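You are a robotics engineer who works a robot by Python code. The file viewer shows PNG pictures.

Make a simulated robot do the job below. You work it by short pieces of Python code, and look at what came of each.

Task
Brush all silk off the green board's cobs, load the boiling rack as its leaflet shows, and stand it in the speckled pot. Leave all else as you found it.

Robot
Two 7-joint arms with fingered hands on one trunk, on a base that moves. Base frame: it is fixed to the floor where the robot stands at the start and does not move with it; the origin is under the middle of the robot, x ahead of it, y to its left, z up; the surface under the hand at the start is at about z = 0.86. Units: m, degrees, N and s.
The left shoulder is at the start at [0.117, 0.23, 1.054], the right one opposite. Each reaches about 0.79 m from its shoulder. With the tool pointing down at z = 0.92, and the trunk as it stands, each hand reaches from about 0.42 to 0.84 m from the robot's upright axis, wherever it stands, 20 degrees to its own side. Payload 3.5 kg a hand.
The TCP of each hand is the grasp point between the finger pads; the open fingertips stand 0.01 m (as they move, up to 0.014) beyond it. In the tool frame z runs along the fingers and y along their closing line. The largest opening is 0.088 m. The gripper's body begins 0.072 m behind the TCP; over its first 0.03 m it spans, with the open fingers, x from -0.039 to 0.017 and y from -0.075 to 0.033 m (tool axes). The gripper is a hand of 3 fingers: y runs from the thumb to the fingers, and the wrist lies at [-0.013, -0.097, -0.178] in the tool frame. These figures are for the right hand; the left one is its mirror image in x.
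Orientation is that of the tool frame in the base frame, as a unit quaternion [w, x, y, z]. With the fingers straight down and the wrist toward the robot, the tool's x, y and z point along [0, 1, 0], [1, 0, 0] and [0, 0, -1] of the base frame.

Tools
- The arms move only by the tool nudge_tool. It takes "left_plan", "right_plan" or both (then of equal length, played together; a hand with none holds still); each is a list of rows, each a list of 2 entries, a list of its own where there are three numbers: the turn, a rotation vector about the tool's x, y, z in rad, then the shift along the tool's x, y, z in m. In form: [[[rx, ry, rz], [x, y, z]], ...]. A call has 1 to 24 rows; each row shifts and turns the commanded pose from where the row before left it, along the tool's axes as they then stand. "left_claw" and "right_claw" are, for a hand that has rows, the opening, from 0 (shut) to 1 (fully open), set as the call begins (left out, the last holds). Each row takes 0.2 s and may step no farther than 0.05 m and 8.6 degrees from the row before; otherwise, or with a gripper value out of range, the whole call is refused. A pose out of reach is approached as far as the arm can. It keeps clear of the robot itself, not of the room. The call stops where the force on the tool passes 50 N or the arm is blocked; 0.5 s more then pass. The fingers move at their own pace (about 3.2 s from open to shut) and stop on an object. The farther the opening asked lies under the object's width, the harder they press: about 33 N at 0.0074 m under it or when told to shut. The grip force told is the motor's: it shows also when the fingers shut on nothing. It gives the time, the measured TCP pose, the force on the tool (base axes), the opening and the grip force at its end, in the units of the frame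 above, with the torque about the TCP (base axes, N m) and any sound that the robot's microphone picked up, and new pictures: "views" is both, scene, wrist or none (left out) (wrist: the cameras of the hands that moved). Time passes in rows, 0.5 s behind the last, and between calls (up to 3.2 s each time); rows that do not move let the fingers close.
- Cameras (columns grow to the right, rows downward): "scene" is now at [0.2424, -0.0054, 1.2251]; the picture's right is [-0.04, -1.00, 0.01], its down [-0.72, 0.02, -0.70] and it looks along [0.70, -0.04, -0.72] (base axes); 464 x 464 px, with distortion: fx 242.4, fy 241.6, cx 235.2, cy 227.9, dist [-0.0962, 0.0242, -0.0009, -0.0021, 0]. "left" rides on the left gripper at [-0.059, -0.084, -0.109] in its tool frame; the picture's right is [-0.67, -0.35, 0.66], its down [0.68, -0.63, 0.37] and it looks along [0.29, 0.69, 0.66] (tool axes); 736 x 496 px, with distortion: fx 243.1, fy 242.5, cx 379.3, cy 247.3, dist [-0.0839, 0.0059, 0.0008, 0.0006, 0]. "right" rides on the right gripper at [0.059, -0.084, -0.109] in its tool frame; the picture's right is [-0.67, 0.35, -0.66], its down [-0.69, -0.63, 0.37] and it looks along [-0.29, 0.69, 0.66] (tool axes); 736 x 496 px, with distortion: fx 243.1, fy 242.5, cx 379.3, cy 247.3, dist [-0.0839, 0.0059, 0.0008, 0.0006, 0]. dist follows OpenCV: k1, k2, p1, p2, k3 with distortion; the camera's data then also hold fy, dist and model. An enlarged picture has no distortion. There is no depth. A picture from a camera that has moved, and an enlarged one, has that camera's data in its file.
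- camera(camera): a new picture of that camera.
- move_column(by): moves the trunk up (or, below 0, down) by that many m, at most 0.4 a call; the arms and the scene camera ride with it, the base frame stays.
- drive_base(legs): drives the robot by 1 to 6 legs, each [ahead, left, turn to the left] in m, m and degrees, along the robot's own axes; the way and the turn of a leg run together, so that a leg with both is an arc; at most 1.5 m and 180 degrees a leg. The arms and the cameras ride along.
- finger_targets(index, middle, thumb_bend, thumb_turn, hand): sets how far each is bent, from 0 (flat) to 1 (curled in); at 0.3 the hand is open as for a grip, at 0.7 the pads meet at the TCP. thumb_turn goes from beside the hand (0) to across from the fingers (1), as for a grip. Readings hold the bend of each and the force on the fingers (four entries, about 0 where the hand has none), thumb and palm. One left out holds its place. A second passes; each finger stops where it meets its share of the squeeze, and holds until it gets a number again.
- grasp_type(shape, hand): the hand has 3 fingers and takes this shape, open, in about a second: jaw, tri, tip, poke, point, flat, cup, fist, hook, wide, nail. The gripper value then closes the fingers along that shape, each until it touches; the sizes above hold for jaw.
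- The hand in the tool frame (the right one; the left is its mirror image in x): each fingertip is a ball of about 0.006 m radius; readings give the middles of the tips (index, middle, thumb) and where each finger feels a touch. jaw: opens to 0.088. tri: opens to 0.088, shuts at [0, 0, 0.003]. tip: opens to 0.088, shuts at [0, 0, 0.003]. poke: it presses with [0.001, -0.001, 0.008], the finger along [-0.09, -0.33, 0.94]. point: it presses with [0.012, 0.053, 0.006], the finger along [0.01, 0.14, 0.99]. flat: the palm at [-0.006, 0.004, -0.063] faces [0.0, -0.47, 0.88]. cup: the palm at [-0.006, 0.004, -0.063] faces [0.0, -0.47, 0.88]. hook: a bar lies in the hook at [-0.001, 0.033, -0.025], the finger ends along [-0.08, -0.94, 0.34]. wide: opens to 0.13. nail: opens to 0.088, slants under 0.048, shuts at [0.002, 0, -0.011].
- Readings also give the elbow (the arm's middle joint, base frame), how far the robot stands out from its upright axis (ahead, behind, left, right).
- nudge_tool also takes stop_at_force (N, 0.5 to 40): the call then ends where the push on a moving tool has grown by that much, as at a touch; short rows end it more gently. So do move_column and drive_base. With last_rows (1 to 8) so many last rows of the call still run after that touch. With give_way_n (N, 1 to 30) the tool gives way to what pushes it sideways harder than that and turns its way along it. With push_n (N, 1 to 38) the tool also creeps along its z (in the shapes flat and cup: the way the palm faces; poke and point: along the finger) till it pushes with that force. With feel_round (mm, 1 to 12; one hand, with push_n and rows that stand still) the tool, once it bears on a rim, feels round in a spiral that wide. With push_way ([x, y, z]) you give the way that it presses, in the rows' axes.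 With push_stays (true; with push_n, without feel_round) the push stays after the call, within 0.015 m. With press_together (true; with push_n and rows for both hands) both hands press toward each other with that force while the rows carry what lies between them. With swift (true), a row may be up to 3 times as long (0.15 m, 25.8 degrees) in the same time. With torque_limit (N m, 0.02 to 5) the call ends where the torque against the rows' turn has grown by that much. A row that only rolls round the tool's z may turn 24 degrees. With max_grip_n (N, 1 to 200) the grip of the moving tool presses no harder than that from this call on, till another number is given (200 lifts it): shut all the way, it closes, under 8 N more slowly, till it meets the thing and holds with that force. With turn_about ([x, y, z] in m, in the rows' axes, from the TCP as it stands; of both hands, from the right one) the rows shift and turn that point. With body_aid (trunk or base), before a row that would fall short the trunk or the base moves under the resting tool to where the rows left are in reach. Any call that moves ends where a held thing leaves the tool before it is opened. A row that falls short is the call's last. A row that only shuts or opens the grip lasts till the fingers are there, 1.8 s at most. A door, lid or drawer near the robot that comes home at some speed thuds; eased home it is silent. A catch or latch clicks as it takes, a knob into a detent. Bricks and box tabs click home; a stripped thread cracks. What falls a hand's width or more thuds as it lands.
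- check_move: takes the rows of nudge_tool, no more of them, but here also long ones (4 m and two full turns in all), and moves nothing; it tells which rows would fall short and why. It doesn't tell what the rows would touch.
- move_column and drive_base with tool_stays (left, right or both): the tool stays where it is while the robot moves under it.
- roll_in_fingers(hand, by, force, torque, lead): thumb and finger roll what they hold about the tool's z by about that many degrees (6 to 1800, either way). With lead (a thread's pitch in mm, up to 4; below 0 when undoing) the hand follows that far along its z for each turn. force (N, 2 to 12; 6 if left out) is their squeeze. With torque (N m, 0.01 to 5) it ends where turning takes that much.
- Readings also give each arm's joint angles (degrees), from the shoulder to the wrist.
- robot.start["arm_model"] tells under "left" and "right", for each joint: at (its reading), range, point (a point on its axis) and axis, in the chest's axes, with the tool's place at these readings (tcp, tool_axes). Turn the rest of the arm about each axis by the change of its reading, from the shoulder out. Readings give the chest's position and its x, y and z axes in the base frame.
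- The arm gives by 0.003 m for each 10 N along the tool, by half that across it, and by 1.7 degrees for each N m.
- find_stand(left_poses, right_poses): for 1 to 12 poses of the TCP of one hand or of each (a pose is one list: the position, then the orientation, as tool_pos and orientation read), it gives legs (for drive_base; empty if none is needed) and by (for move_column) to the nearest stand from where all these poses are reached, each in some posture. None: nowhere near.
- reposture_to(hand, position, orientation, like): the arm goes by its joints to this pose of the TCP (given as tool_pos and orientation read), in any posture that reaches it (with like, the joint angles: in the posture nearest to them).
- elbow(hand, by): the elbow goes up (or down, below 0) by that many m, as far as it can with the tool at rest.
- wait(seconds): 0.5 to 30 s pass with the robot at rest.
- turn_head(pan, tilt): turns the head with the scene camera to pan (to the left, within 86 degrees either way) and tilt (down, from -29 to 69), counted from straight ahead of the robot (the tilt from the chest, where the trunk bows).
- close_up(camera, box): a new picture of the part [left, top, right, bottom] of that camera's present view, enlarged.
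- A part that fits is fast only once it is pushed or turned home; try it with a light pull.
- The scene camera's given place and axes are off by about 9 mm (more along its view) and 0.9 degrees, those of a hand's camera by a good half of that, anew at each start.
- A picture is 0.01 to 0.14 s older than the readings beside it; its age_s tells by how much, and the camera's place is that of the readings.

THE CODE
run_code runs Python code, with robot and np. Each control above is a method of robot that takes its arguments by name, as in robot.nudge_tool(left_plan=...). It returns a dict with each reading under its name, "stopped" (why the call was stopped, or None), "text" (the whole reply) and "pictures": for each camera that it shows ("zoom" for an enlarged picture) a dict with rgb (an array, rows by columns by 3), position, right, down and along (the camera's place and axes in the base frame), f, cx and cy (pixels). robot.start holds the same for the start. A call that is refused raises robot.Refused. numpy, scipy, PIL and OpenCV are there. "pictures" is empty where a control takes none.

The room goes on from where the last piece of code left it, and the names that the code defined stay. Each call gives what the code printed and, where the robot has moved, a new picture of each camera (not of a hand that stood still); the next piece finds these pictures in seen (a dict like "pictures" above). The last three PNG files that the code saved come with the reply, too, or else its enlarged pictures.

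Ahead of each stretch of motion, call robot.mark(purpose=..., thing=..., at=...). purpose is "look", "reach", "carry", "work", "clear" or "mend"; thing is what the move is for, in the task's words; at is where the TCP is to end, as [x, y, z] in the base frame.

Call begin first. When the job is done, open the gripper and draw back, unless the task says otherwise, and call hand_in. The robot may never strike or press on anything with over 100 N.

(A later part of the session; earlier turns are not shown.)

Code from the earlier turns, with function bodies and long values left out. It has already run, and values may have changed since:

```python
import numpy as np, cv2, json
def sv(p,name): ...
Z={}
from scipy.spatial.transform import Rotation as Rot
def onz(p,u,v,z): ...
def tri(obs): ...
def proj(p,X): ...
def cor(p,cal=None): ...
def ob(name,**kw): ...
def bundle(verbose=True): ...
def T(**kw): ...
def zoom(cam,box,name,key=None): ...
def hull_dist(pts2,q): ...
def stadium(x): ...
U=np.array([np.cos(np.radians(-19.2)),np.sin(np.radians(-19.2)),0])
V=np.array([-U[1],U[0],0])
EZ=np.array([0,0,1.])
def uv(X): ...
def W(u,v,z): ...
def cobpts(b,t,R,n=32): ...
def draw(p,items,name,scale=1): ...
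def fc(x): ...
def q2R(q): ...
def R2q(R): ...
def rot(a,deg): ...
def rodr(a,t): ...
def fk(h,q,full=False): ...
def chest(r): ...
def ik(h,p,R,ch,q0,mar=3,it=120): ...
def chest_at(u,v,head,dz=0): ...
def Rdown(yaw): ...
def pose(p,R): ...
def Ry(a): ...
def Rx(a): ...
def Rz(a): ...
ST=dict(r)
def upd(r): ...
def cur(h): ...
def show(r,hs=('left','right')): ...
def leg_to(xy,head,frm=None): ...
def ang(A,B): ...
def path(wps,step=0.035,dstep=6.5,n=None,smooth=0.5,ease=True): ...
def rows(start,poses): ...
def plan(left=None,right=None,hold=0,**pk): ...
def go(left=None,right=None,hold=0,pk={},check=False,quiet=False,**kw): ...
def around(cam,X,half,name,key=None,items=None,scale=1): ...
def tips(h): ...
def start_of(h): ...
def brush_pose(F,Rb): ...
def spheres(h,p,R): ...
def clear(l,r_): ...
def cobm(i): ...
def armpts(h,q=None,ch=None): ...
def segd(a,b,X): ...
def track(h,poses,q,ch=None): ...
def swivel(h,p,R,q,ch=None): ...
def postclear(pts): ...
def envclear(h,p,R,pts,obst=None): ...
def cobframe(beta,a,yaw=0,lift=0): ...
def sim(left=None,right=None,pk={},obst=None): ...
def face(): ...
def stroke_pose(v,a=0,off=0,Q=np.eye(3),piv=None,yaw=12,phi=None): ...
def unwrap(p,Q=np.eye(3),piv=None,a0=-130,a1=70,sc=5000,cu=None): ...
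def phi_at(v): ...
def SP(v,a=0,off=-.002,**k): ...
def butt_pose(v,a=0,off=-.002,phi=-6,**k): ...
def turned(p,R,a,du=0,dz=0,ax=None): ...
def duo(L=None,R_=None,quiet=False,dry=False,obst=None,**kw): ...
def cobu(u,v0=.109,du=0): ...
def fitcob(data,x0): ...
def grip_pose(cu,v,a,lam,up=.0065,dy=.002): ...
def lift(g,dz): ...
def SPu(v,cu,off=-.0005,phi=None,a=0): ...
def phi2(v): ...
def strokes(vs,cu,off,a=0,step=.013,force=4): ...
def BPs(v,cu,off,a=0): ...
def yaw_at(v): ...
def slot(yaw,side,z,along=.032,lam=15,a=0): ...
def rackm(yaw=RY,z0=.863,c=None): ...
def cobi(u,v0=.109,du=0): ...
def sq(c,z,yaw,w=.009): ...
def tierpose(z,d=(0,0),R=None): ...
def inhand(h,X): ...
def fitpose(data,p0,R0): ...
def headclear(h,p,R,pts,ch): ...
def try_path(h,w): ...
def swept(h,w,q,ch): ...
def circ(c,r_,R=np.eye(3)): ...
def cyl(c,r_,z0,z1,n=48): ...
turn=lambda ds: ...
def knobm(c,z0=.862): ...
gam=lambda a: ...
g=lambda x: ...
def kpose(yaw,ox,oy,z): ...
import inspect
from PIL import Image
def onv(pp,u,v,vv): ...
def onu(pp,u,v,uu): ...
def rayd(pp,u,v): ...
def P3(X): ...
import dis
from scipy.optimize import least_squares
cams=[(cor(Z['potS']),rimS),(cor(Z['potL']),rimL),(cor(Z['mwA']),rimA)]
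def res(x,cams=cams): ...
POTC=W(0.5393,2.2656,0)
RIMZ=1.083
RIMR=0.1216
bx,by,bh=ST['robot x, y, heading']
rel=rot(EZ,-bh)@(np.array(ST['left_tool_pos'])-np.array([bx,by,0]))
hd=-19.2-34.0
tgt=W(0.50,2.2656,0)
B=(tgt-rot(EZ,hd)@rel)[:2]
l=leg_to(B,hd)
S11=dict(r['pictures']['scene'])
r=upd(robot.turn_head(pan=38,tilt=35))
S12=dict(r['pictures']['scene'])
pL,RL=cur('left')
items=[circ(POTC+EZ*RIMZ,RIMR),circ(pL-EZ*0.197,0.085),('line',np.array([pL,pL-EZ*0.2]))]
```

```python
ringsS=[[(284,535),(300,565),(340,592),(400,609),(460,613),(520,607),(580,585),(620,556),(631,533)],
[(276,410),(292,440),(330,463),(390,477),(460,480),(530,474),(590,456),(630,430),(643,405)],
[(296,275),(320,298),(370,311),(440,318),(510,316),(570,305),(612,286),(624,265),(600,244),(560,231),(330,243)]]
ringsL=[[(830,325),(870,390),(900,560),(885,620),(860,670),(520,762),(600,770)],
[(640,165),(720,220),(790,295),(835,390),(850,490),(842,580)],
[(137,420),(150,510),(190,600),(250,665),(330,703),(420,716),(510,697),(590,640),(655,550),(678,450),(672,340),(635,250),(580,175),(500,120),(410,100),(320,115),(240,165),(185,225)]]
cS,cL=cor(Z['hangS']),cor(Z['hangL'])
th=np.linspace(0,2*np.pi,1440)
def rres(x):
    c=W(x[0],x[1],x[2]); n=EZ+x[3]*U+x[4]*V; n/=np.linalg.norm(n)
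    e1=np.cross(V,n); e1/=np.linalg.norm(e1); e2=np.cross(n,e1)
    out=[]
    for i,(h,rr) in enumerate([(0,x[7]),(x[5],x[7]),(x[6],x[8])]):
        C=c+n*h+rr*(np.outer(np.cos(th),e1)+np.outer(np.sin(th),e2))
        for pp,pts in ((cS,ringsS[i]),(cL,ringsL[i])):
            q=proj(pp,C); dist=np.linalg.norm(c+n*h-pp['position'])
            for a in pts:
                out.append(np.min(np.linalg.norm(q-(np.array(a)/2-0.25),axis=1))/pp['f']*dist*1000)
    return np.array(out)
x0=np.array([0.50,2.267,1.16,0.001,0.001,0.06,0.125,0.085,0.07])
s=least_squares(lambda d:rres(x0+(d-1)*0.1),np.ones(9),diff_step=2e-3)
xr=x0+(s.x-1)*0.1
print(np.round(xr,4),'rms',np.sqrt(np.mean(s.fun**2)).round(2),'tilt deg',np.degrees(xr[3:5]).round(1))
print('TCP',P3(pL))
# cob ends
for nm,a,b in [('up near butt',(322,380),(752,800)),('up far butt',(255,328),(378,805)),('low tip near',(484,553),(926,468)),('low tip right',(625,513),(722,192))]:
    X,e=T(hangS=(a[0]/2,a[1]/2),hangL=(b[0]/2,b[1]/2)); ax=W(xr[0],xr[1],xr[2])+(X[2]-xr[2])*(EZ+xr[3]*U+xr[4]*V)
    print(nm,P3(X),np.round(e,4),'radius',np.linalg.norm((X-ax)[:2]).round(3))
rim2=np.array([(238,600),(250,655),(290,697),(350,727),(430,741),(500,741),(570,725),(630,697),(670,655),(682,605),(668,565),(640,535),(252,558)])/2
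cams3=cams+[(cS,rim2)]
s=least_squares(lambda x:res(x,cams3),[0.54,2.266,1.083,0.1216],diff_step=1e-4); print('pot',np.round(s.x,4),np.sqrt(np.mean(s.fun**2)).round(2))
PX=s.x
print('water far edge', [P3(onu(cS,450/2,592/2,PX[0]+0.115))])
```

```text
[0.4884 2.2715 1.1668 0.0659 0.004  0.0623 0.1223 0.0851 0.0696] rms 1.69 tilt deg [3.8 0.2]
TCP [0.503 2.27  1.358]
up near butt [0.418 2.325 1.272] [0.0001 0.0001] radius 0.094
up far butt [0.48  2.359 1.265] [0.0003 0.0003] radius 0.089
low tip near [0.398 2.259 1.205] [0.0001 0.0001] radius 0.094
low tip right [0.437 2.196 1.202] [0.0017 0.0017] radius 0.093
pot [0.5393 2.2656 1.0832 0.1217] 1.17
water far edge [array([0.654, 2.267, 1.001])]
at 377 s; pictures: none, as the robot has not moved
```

```python
pL,RL=cur('left')
cb=W(xr[0],xr[1],xr[2]); n=EZ+xr[3]*U+xr[4]*V; n/=np.linalg.norm(n)
ax=np.cross(n,EZ); ang=np.degrees(np.arcsin(np.linalg.norm(ax))); ax/=np.linalg.norm(ax)
Q=rot(ax,ang)
POTC=W(PX[0],PX[1],0)
cb1=POTC+EZ*1.102
p1=cb1+Q@(pL-cb); R1=Q@RL
print(ang,P3(p1),P3(Q@n))
robot.mark(purpose='carry', thing='loaded rack into the speckled pot', at=[float(x) for x in p1-EZ*(1.102-0.935)])
r=go(left=[(p1,R1)],pk=dict(step=0.012))
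pL,RL=cur('left')
cbp=pL+RL@(R1.T@(cb1-p1))
items=[circ(POTC+EZ*RIMZ,RIMR),circ(cbp,0.085),circ(cbp+EZ*0.1223,0.0696)]
around('scene',W(0.539,2.266,1.13),80,'c1.png','hangS',items=items,scale=2)
zb=zoom('left',[350,215,700,451],'c3.png','hangL')
draw(Z['hangL'],items,'c3.png',2)
print(P3(cbp))
```

```text
3.777817503992951 [0.541 2.263 1.294] [-0.  0.  1.]
Traceback (most recent call last):
  File "code20", line 54, in go
    pl,ps=plan(left,right,hold,**pk)
          ~~~~^^^^^^^^^^^^^^^^^^^^^^
  File "code20", line 50, in plan
    if pk.get('n') is None: pk['n']=min(24-hold,max(len(path(x,**pk)) for x in w.values()))
                                                ~~~^^^^^^^^^^^^^^^^^^^^^^^^^^^^^^^^^^^^^^^
  File "code20", line 50, in <genexpr>
    if pk.get('n') is None: pk['n']=min(24-hold,max(len(path(x,**pk)) for x in w.values()))
                                                        ~~~~^^^^^^^^
  File "code20", line 24, in path
    c=np.r_[0,np.cumsum([max(np.linalg.norm(b[0]-a[0])/step,ang(a[1],b[1])/dstep,1e-6) for a,b in zip(wps,wps[1:])])]
                                                            ~~~^^^^^^^^^^^
TypeError: 'numpy.float64' object is not callable
at 377 s; pictures: none, as the robot has not moved
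```

```python
import types
TILT=float(ang)
def gl_names(co):
    o=set(i.argval for i in dis.get_instructions(co) if i.opname in('LOAD_GLOBAL','LOAD_NAME'))
    for cc in co.co_consts:
        if isinstance(cc,types.CodeType): o|=gl_names(cc)
    return o
todo=['go','duo','show','upd','cur','lift']; done=set()
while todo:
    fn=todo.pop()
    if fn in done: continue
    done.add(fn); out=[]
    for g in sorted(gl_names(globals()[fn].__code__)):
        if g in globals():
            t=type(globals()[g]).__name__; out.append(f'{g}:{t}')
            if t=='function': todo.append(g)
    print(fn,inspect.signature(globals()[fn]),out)
```

```text
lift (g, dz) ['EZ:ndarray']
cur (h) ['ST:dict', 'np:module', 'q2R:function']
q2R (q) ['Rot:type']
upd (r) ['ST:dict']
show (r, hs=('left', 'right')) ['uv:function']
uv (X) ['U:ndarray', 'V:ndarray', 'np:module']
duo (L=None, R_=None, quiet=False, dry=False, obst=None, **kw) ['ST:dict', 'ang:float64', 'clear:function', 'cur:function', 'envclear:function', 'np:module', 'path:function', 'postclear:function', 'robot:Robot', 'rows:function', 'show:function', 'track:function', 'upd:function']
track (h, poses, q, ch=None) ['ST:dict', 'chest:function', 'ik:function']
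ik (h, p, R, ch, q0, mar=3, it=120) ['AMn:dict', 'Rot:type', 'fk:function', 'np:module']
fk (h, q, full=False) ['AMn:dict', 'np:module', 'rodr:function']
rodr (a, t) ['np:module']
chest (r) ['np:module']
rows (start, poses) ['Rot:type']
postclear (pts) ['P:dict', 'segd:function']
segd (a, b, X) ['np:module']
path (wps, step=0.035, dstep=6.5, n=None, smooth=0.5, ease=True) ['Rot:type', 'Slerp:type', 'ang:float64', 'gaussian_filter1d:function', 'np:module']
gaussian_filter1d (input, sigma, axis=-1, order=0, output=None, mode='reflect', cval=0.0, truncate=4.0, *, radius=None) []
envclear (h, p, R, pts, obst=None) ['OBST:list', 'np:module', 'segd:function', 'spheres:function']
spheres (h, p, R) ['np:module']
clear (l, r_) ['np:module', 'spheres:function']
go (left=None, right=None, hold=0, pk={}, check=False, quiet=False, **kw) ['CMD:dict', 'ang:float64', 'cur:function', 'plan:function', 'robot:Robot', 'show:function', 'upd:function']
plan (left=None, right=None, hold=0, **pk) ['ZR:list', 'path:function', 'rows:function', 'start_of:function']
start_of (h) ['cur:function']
at 377 s; pictures: none, as the robot has not moved
```

```python
def ang(Ra,Rb): return float(np.degrees(Rot.from_matrix(np.array(Ra).T@np.array(Rb)).magnitude()))
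pl_,ps_=plan([(p1,R1)],None,0,step=0.014)
for row in pl_['left_plan']: print(np.round(np.degrees(row[0]),2),np.round(row[1],4))
rows_down=[[[0,0,0],[float(x) for x in R1.T@(-EZ*0.0175)]]]*10
print(robot.check_move(left_plan=(pl_['left_plan']+rows_down)[:24])['text'])
```

```text
[-0.18  0.19  0.01] [0.0014 0.002  0.0045]
[-0.35  0.37  0.01] [0.0028 0.0039 0.0089]
[-0.44  0.46  0.02] [0.0034 0.0048 0.0112]
[-0.44  0.46  0.02] [0.0033 0.0047 0.0113]
[-0.44  0.46  0.02] [0.0032 0.0047 0.0114]
[-0.38  0.4   0.02] [0.0027 0.0039 0.0098]
[-0.25  0.27  0.01] [0.0017 0.0026 0.0066]
[-0.13  0.13  0.01] [0.0009 0.0013 0.0033]
every row is in reach
left fingertips at the last pose, as now bent (base frame): [[1.252, 1.95, 1.118], [1.268, 1.953, 1.118], [1.247, 1.973, 1.117]]
at 377 s; pictures: scene
```

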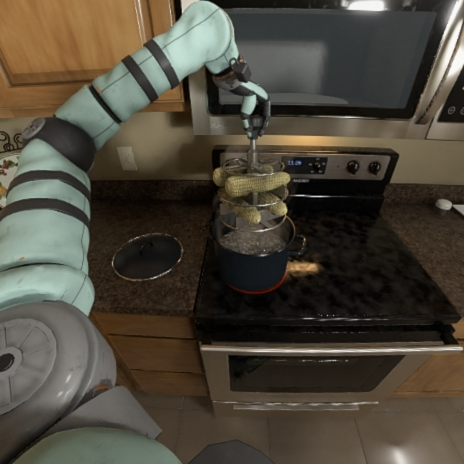

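```python
corn=np.array([[x,y,z] for x in(-0.017,0.039) for y in(-0.075,0.033) for z in(-0.072,-0.102)]+[[0.02,0.05,-0.04]])
print('max u of hand',((p1+corn@R1.T)@U).max())
r=go(left=[(p1,R1)],pk=dict(step=0.012))
pL,RL=cur('left')
cbp=pL+RL@(R1.T@(cb1-p1))
items=[circ(POTC+EZ*RIMZ,RIMR),circ(cbp,0.085),circ(cbp+EZ*0.1223,0.0696)]
around('scene',W(0.539,2.266,1.13),80,'c1.png','hangS',items=items,scale=2)
zb=zoom('left',[350,215,700,451],'c3.png','hangL')
draw(Z['hangL'],items,'c3.png',2)
print(P3(cbp))
```

```text
max u of hand 0.5865824379866201
left err mm [-1.1132 -0.6309  0.3256] deg 0.47
t 379.5 stopped None base [0.6186, 2.1903, -53.6] chest [0.6084, 2.2062, 1.2751]
  left pos [1.2542, 1.9587, 1.2944] uv [0.5403 2.2622 1.2944] F [-0.9, -0.6, -14.2] T [-0.05, -0.02, 0.03] gap 0.0143 grip 33.5 ff [17.6, 19.5, 0.1, 0.0, 31.1, 0.0] q [85.0, 81.1, -57.3, 84.5, 110.4, -82.4, 39.3]
  > left_touch: [[-0.0044, 0.0059, 0.0025], [0.0087, 0.0096, 0.0025], [-0.0004, -0.0114, 0.0018]]
  > left joints allow a turn about the tool's z of: [70.0, -120.0]
  > stops so far: 1
[0.537 2.265 1.102]
at 379 s; pictures: scene, left, c1.png, c3.png
```

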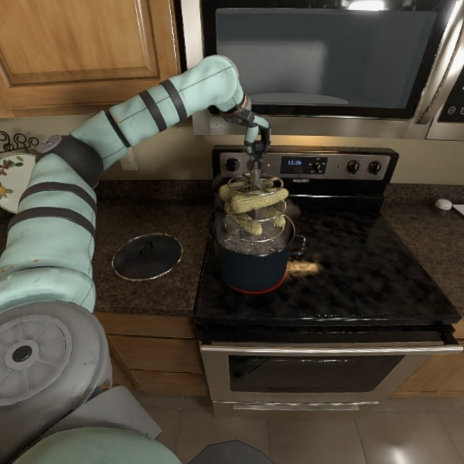

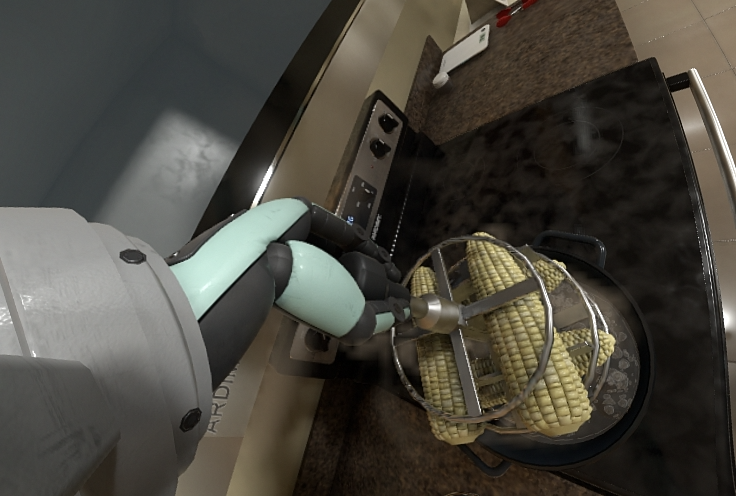

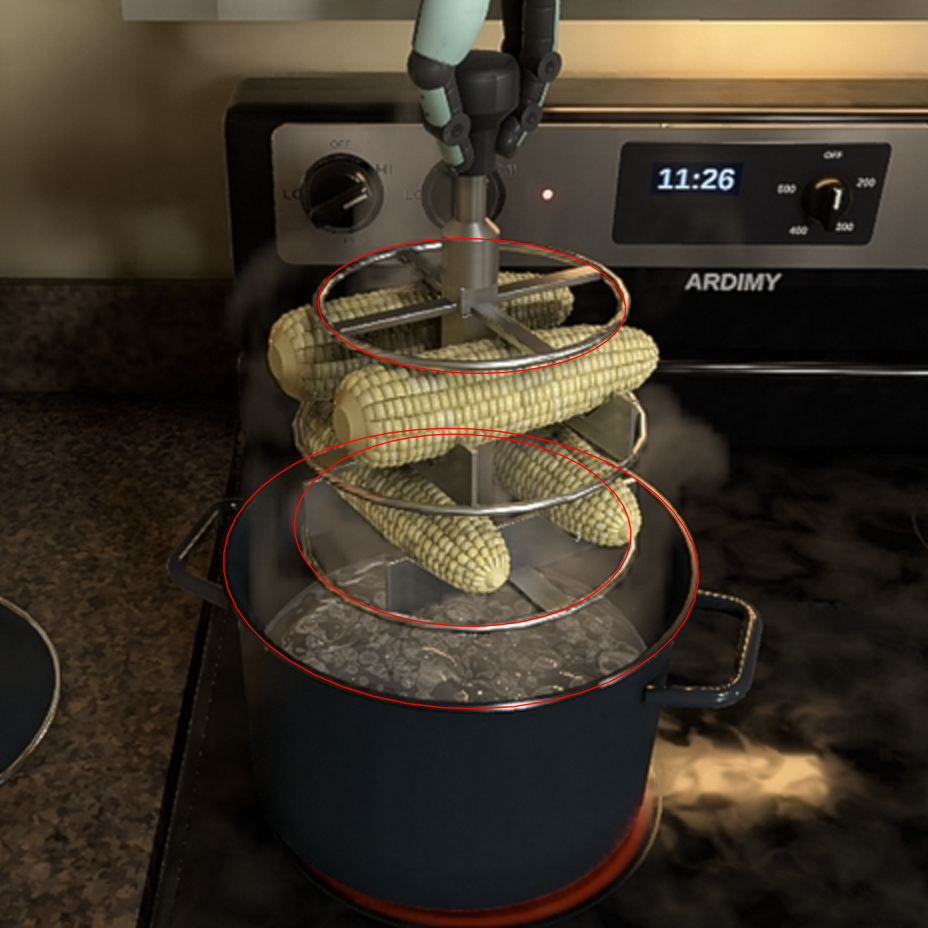

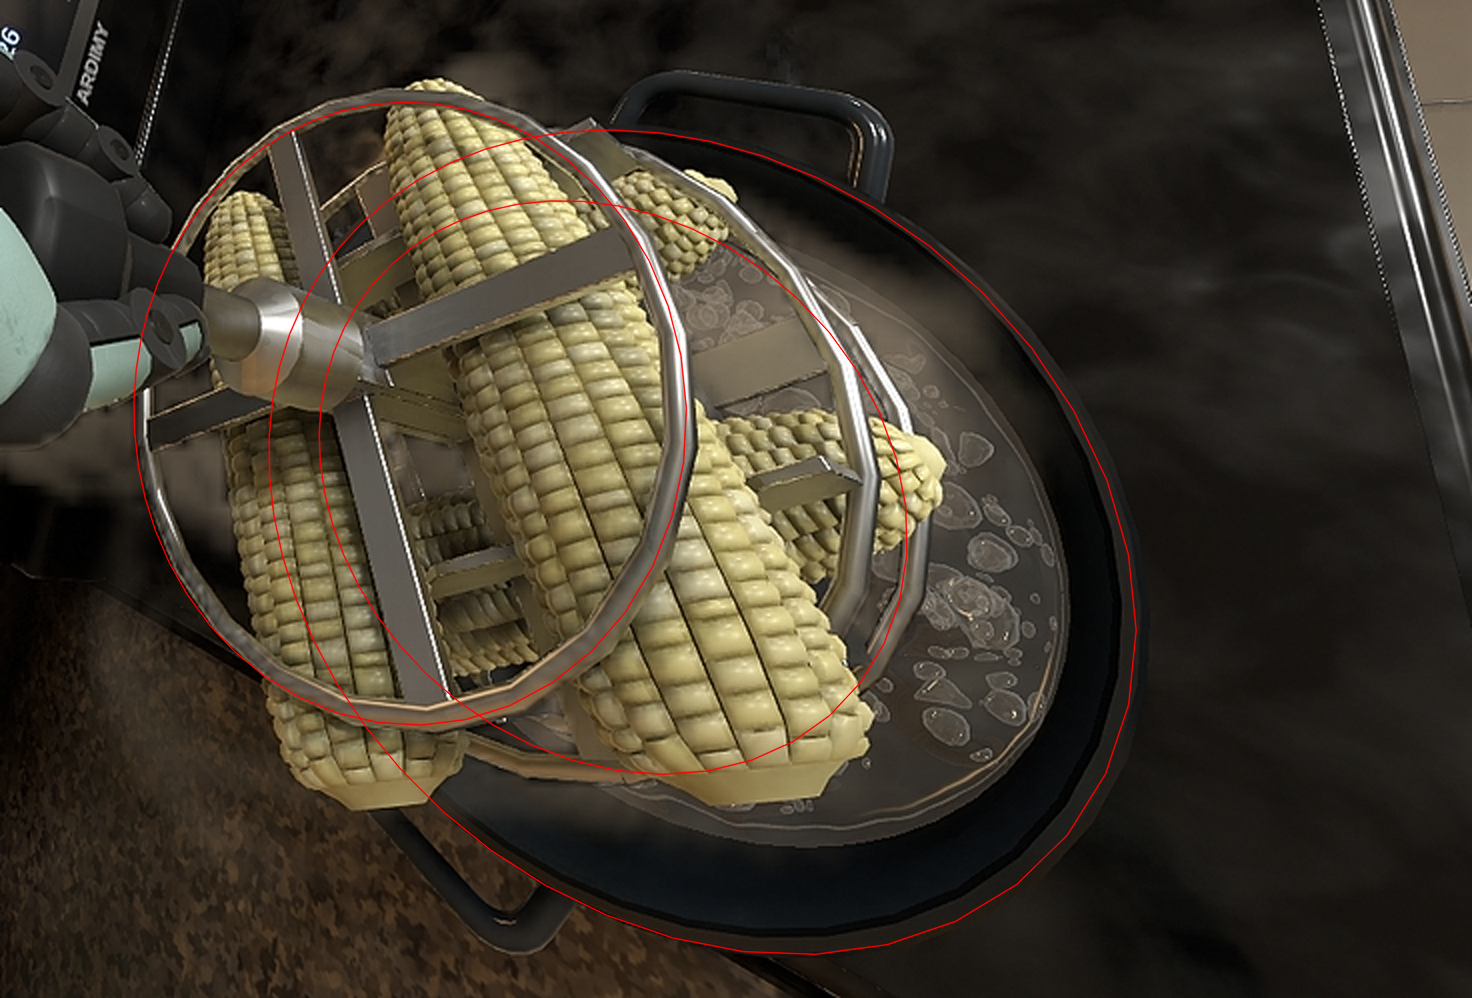

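```python
pL,RL=cur('left')
pa=pL+0.0055*U+0.002*V-EZ*0.03
pb=pa-EZ*0.15
robot.mark(purpose='carry', thing='loaded rack into the speckled pot', at=[float(x) for x in pb+EZ*0.01])
r=go(left=[(pa,R1),(pb,R1)],pk=dict(step=0.01,ease=False,smooth=0),stop_at_force=9)
pL,RL=cur('left')
around('scene',W(0.539,2.266,1.06),70,'c1.png','inS')
Image.open('c1.png').resize((928,928),Image.LANCZOS).save('c1.png')
```

```text
left err mm [-1.5518  0.42   13.8   ] deg 0.47
t 387.2 stopped stopped in row 19 (left hand): the force on the tool changed by as much as was asked; the commanded pose now lies on the row's line, as far along as the tool got base [0.6186, 2.1903, -53.6] chest [0.6073, 2.2085, 1.276]
  left pos [1.2585, 1.9592, 1.1282] uv [0.5442 2.2641 1.1282] F [-0.6, -0.1, -5.7] T [0.03, -0.12, 0.02] gap 0.0143 grip 33.5 ff [17.6, 19.9, 0.0, 0.0, 31.8, 0.0] q [64.3, 80.5, -59.4, 93.0, 89.4, -57.8, 39.6]
  > left_touch: [[-0.0036, 0.0056, 0.0014], [0.009, 0.0098, 0.0029], [0.0019, -0.0127, 0.0013]]
  > left joints allow a turn about the tool's z of: [90.0, -100.0]
  > stops so far: 1
  > stopped in row 19 (left hand): the force on the tool changed by as much as was asked; the commanded pose now lies on the row's line, as far along as the tool got
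at 388 s; pictures: scene, left, c1.png
```

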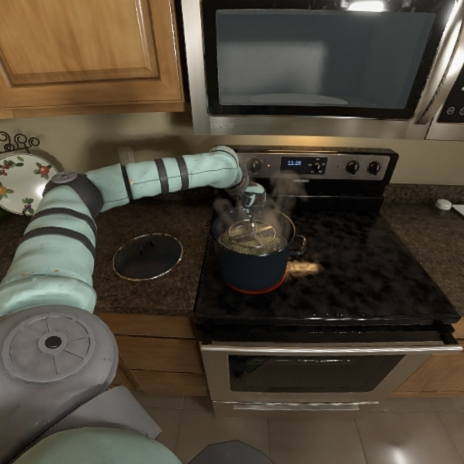

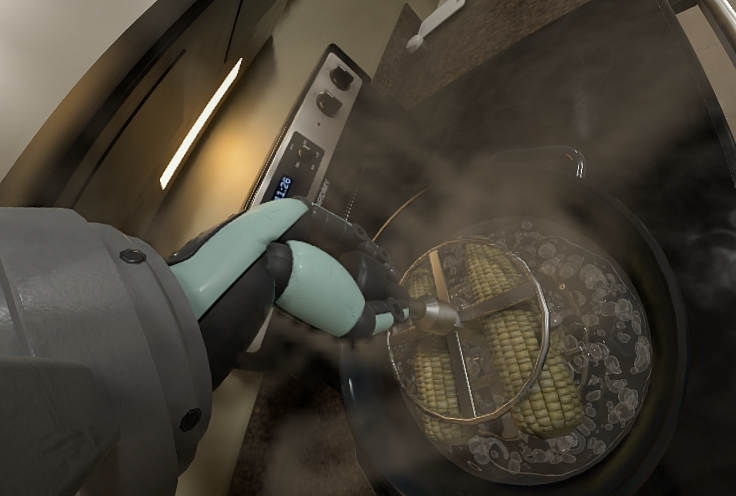

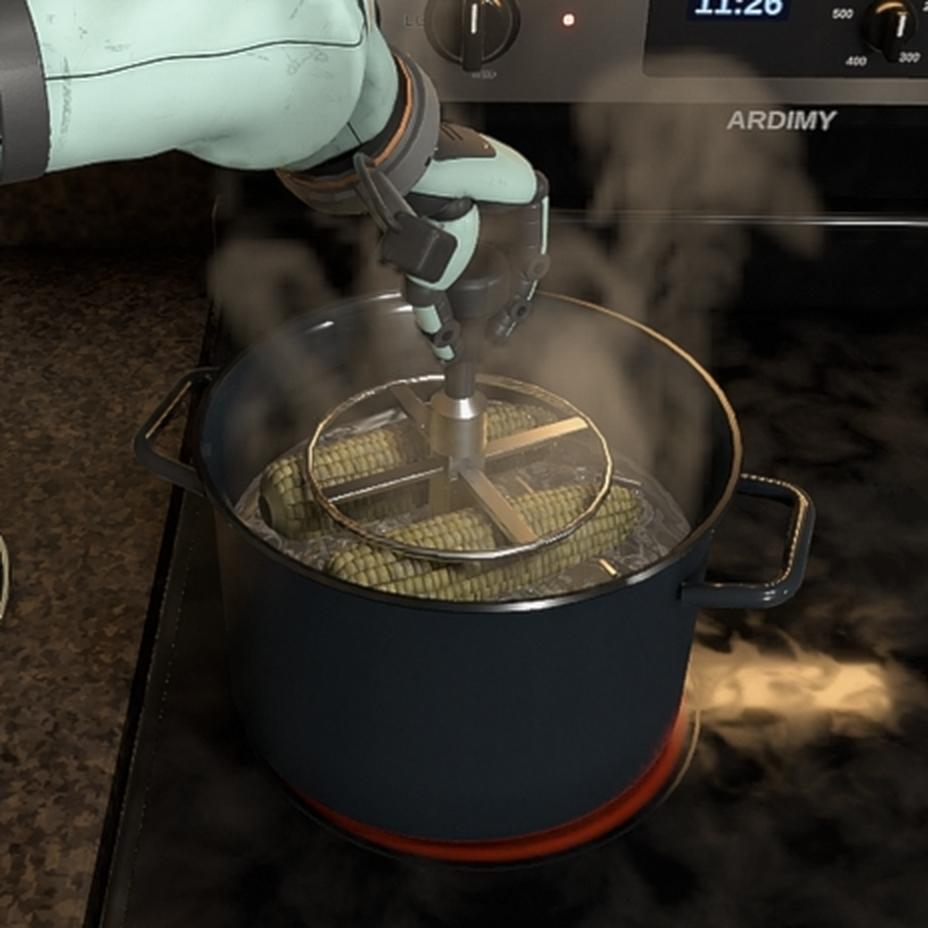

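```python
pL,RL=cur('left')
d=[float(x) for x in RL.T@(-EZ*0.0015)]
r=upd(robot.nudge_tool(left_plan=[[[0,0,0],d]]*7,stop_at_force=5))
show(r,['left'])
```

```text
t 389.2 stopped stopped in row 4 (left hand): the force on the tool changed by as much as was asked; the commanded pose now lies on the row's line, as far along as the tool got base [0.6186, 2.1903, -53.6] chest [0.6072, 2.2085, 1.2759]
  left pos [1.2588, 1.9588, 1.1279] uv [0.5446 2.2638 1.1279] F [-1.1, 0.4, -3.3] T [-0.03, -0.08, 0.02] gap 0.0143 grip 33.0 ff [17.5, 19.5, 0.0, 0.0, 31.3, 0.0] q [64.2, 80.4, -59.4, 93.0, 89.0, -57.7, 39.8]
  > left_touch: [[-0.0046, 0.006, 0.0015], [0.0092, 0.0096, 0.0033], [0.0009, -0.0116, 0.0019]]
  > left joints allow a turn about the tool's z of: [90.0, -100.0]
  > stops so far: 1
  > stopped in row 4 (left hand): the force on the tool changed by as much as was asked; the commanded pose now lies on the row's line, as far along as the tool got
at 389 s; pictures: scene
```

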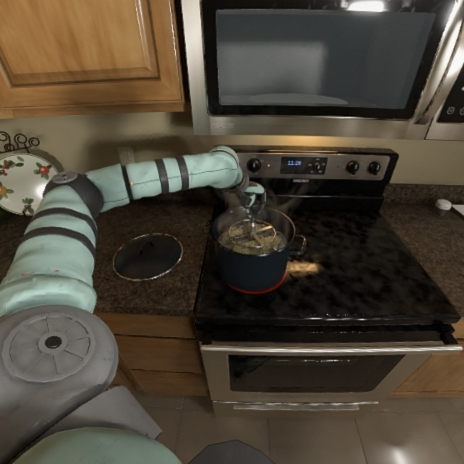

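```python
pL,RL=cur('left')
up=pL+EZ*0.062-U*0.002
mid=W(0.49,2.268,1.235)
end=W(0.36,2.275,1.27)
seg=[10,([(up,RL),(mid,RL),(end,RL)],14)]
ps=path([(pL,RL),(up,RL),(mid,RL),(end,RL)],n=14)
for a in ps: print(P3(a[0]))
plan_rows=[[[0,0,0],[0,0,0]]]*10+rows((pL,RL),ps)
ck=robot.check_move(left_plan=plan_rows)['text']; print(len(plan_rows),ck)
if ck.startswith('every row is in reach'):
    robot.mark(purpose='clear', thing='boiling rack in the speckled pot', at=[float(x) for x in end])
    r=upd(robot.nudge_tool(left_plan=plan_rows,left_claw=0.82))
    show(r,['left'])
    around('scene',W(0.539,2.266,1.06),60,'c1.png','inS')
    Image.open('c1.png').resize((928,928),Image.LANCZOS).save('c1.png')
```

```text
[0.544 2.264 1.137]
[0.544 2.264 1.155]
[0.541 2.264 1.176]
[0.533 2.265 1.195]
[0.518 2.266 1.21 ]
[0.501 2.267 1.224]
[0.482 2.268 1.235]
[0.462 2.27  1.243]
[0.44  2.271 1.248]
[0.418 2.272 1.254]
[0.397 2.273 1.26 ]
[0.378 2.274 1.265]
[0.366 2.275 1.268]
[0.36  2.275 1.27 ]
24 every row is in reach
left fingertips at the last pose, as now bent (base frame): [[1.089, 2.02, 1.267], [1.104, 2.023, 1.267], [1.084, 2.043, 1.266]]
t 397.2 stopped None base [0.6186, 2.1903, -53.6] chest [0.6056, 2.2079, 1.2745]
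  left pos [1.0912, 2.0301, 1.2677] uv [0.3629 2.276  1.2677] F [-0.2, -0.2, 0.1] T [0.02, -0.02, 0.02] gap 0.0751 grip 0.0 ff [0.0, 0.0, 0.0, 0.0, 0.0, 0.0] q [81.2, 98.7, -52.1, 128.9, 109.0, -83.5, 70.8]
  > left joints allow a turn about the tool's z of: [90.0, -70.0]
  > stops so far: 1
at 397 s; pictures: scene, left, c1.png
```

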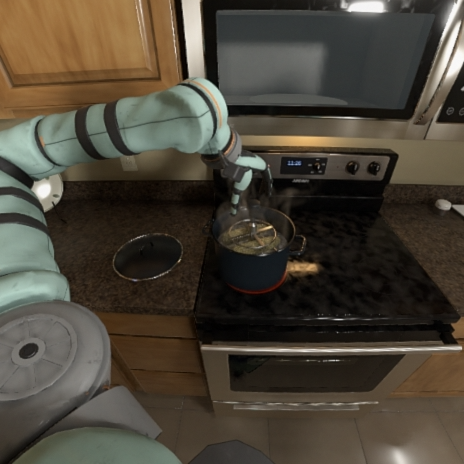

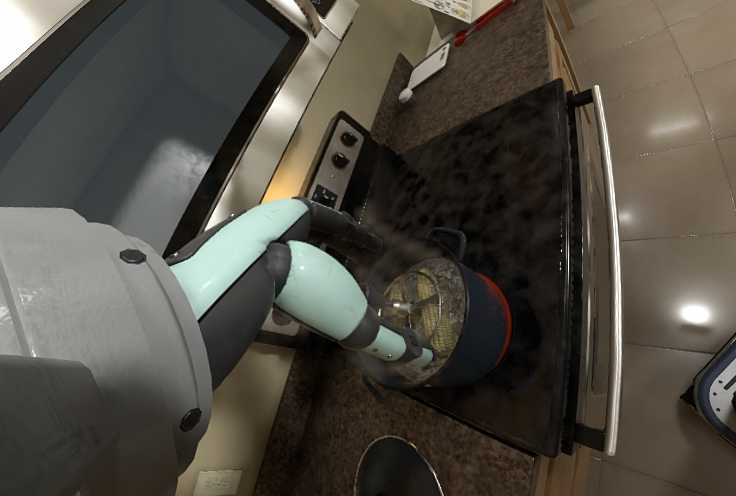

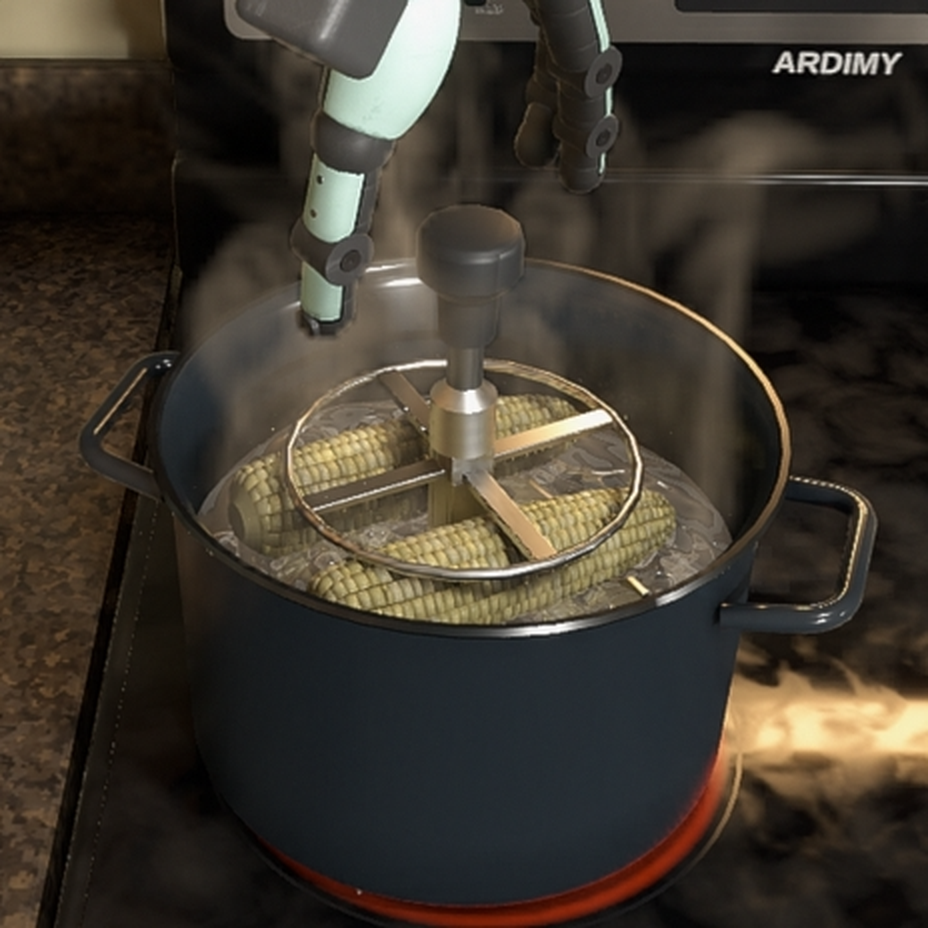

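```python
items=[circ(POTC+EZ*RIMZ,RIMR),circ(POTC+EZ*(0.936+0.1223),0.0696),('line',np.array([POTC+EZ*1.058,POTC+EZ*1.163]))]
around('scene',W(0.539,2.266,1.06),60,'c1.png','inS',items=items,scale=2)
around('left',W(0.539,2.266,1.06),130,'c3.png','inL',items=items,scale=2)
```

```text
at 397 s; pictures: c1.png, c3.png
```

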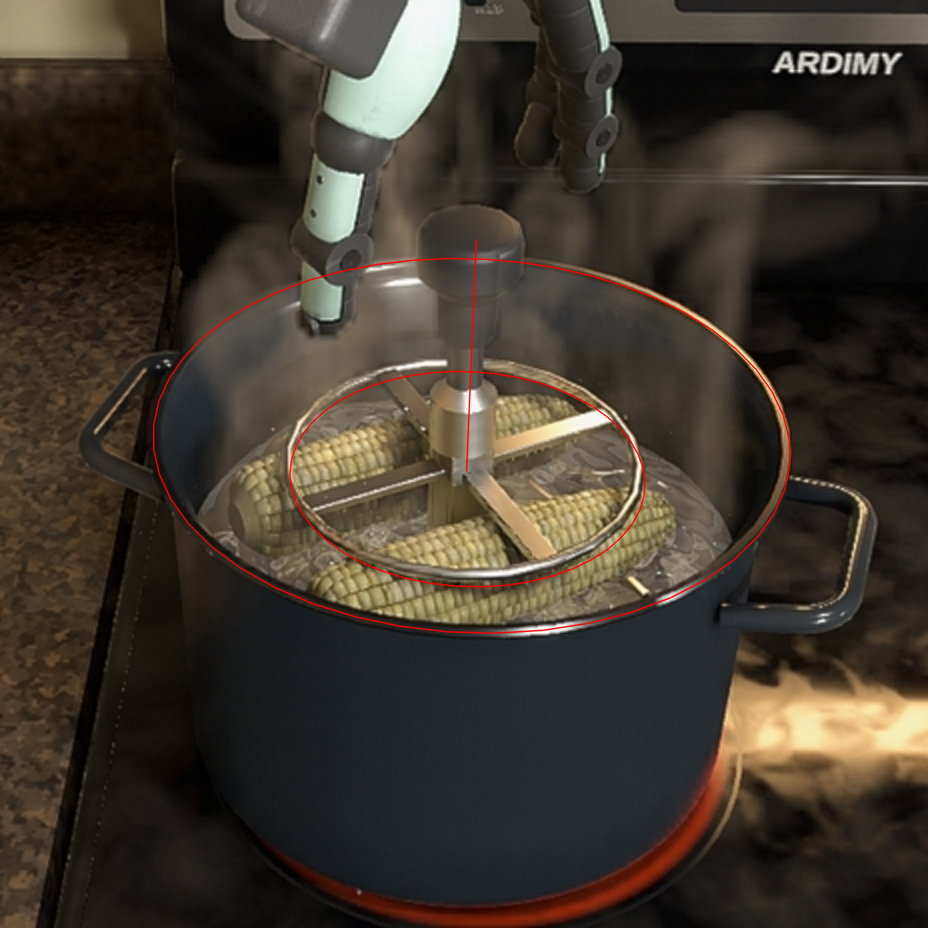

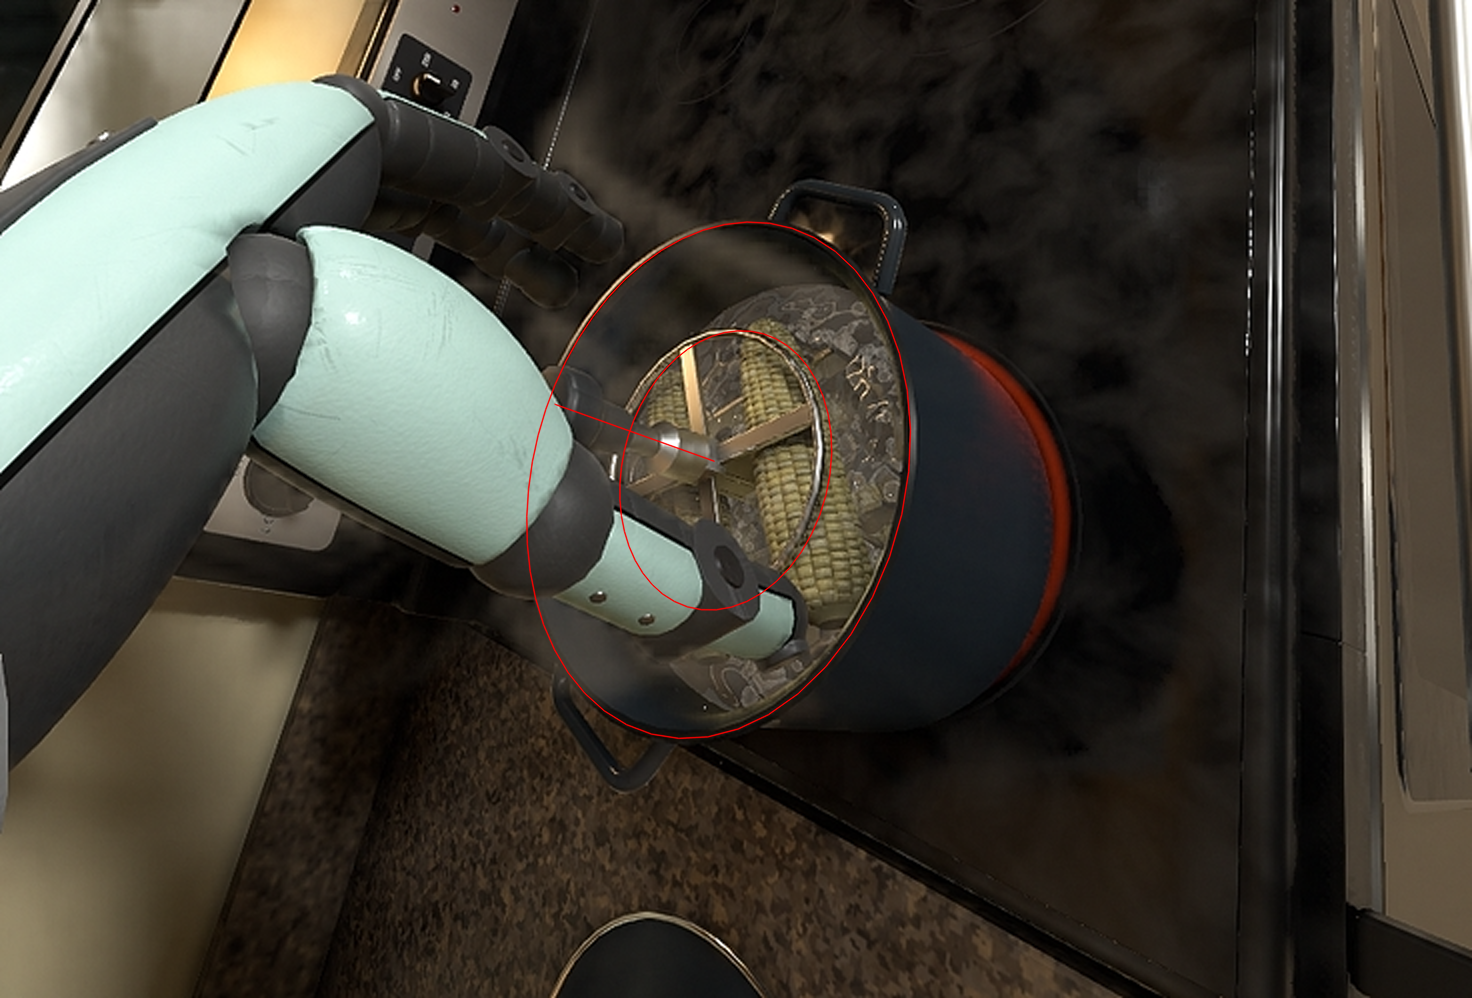

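Request:
hand_in()

```text
Handed in.
```

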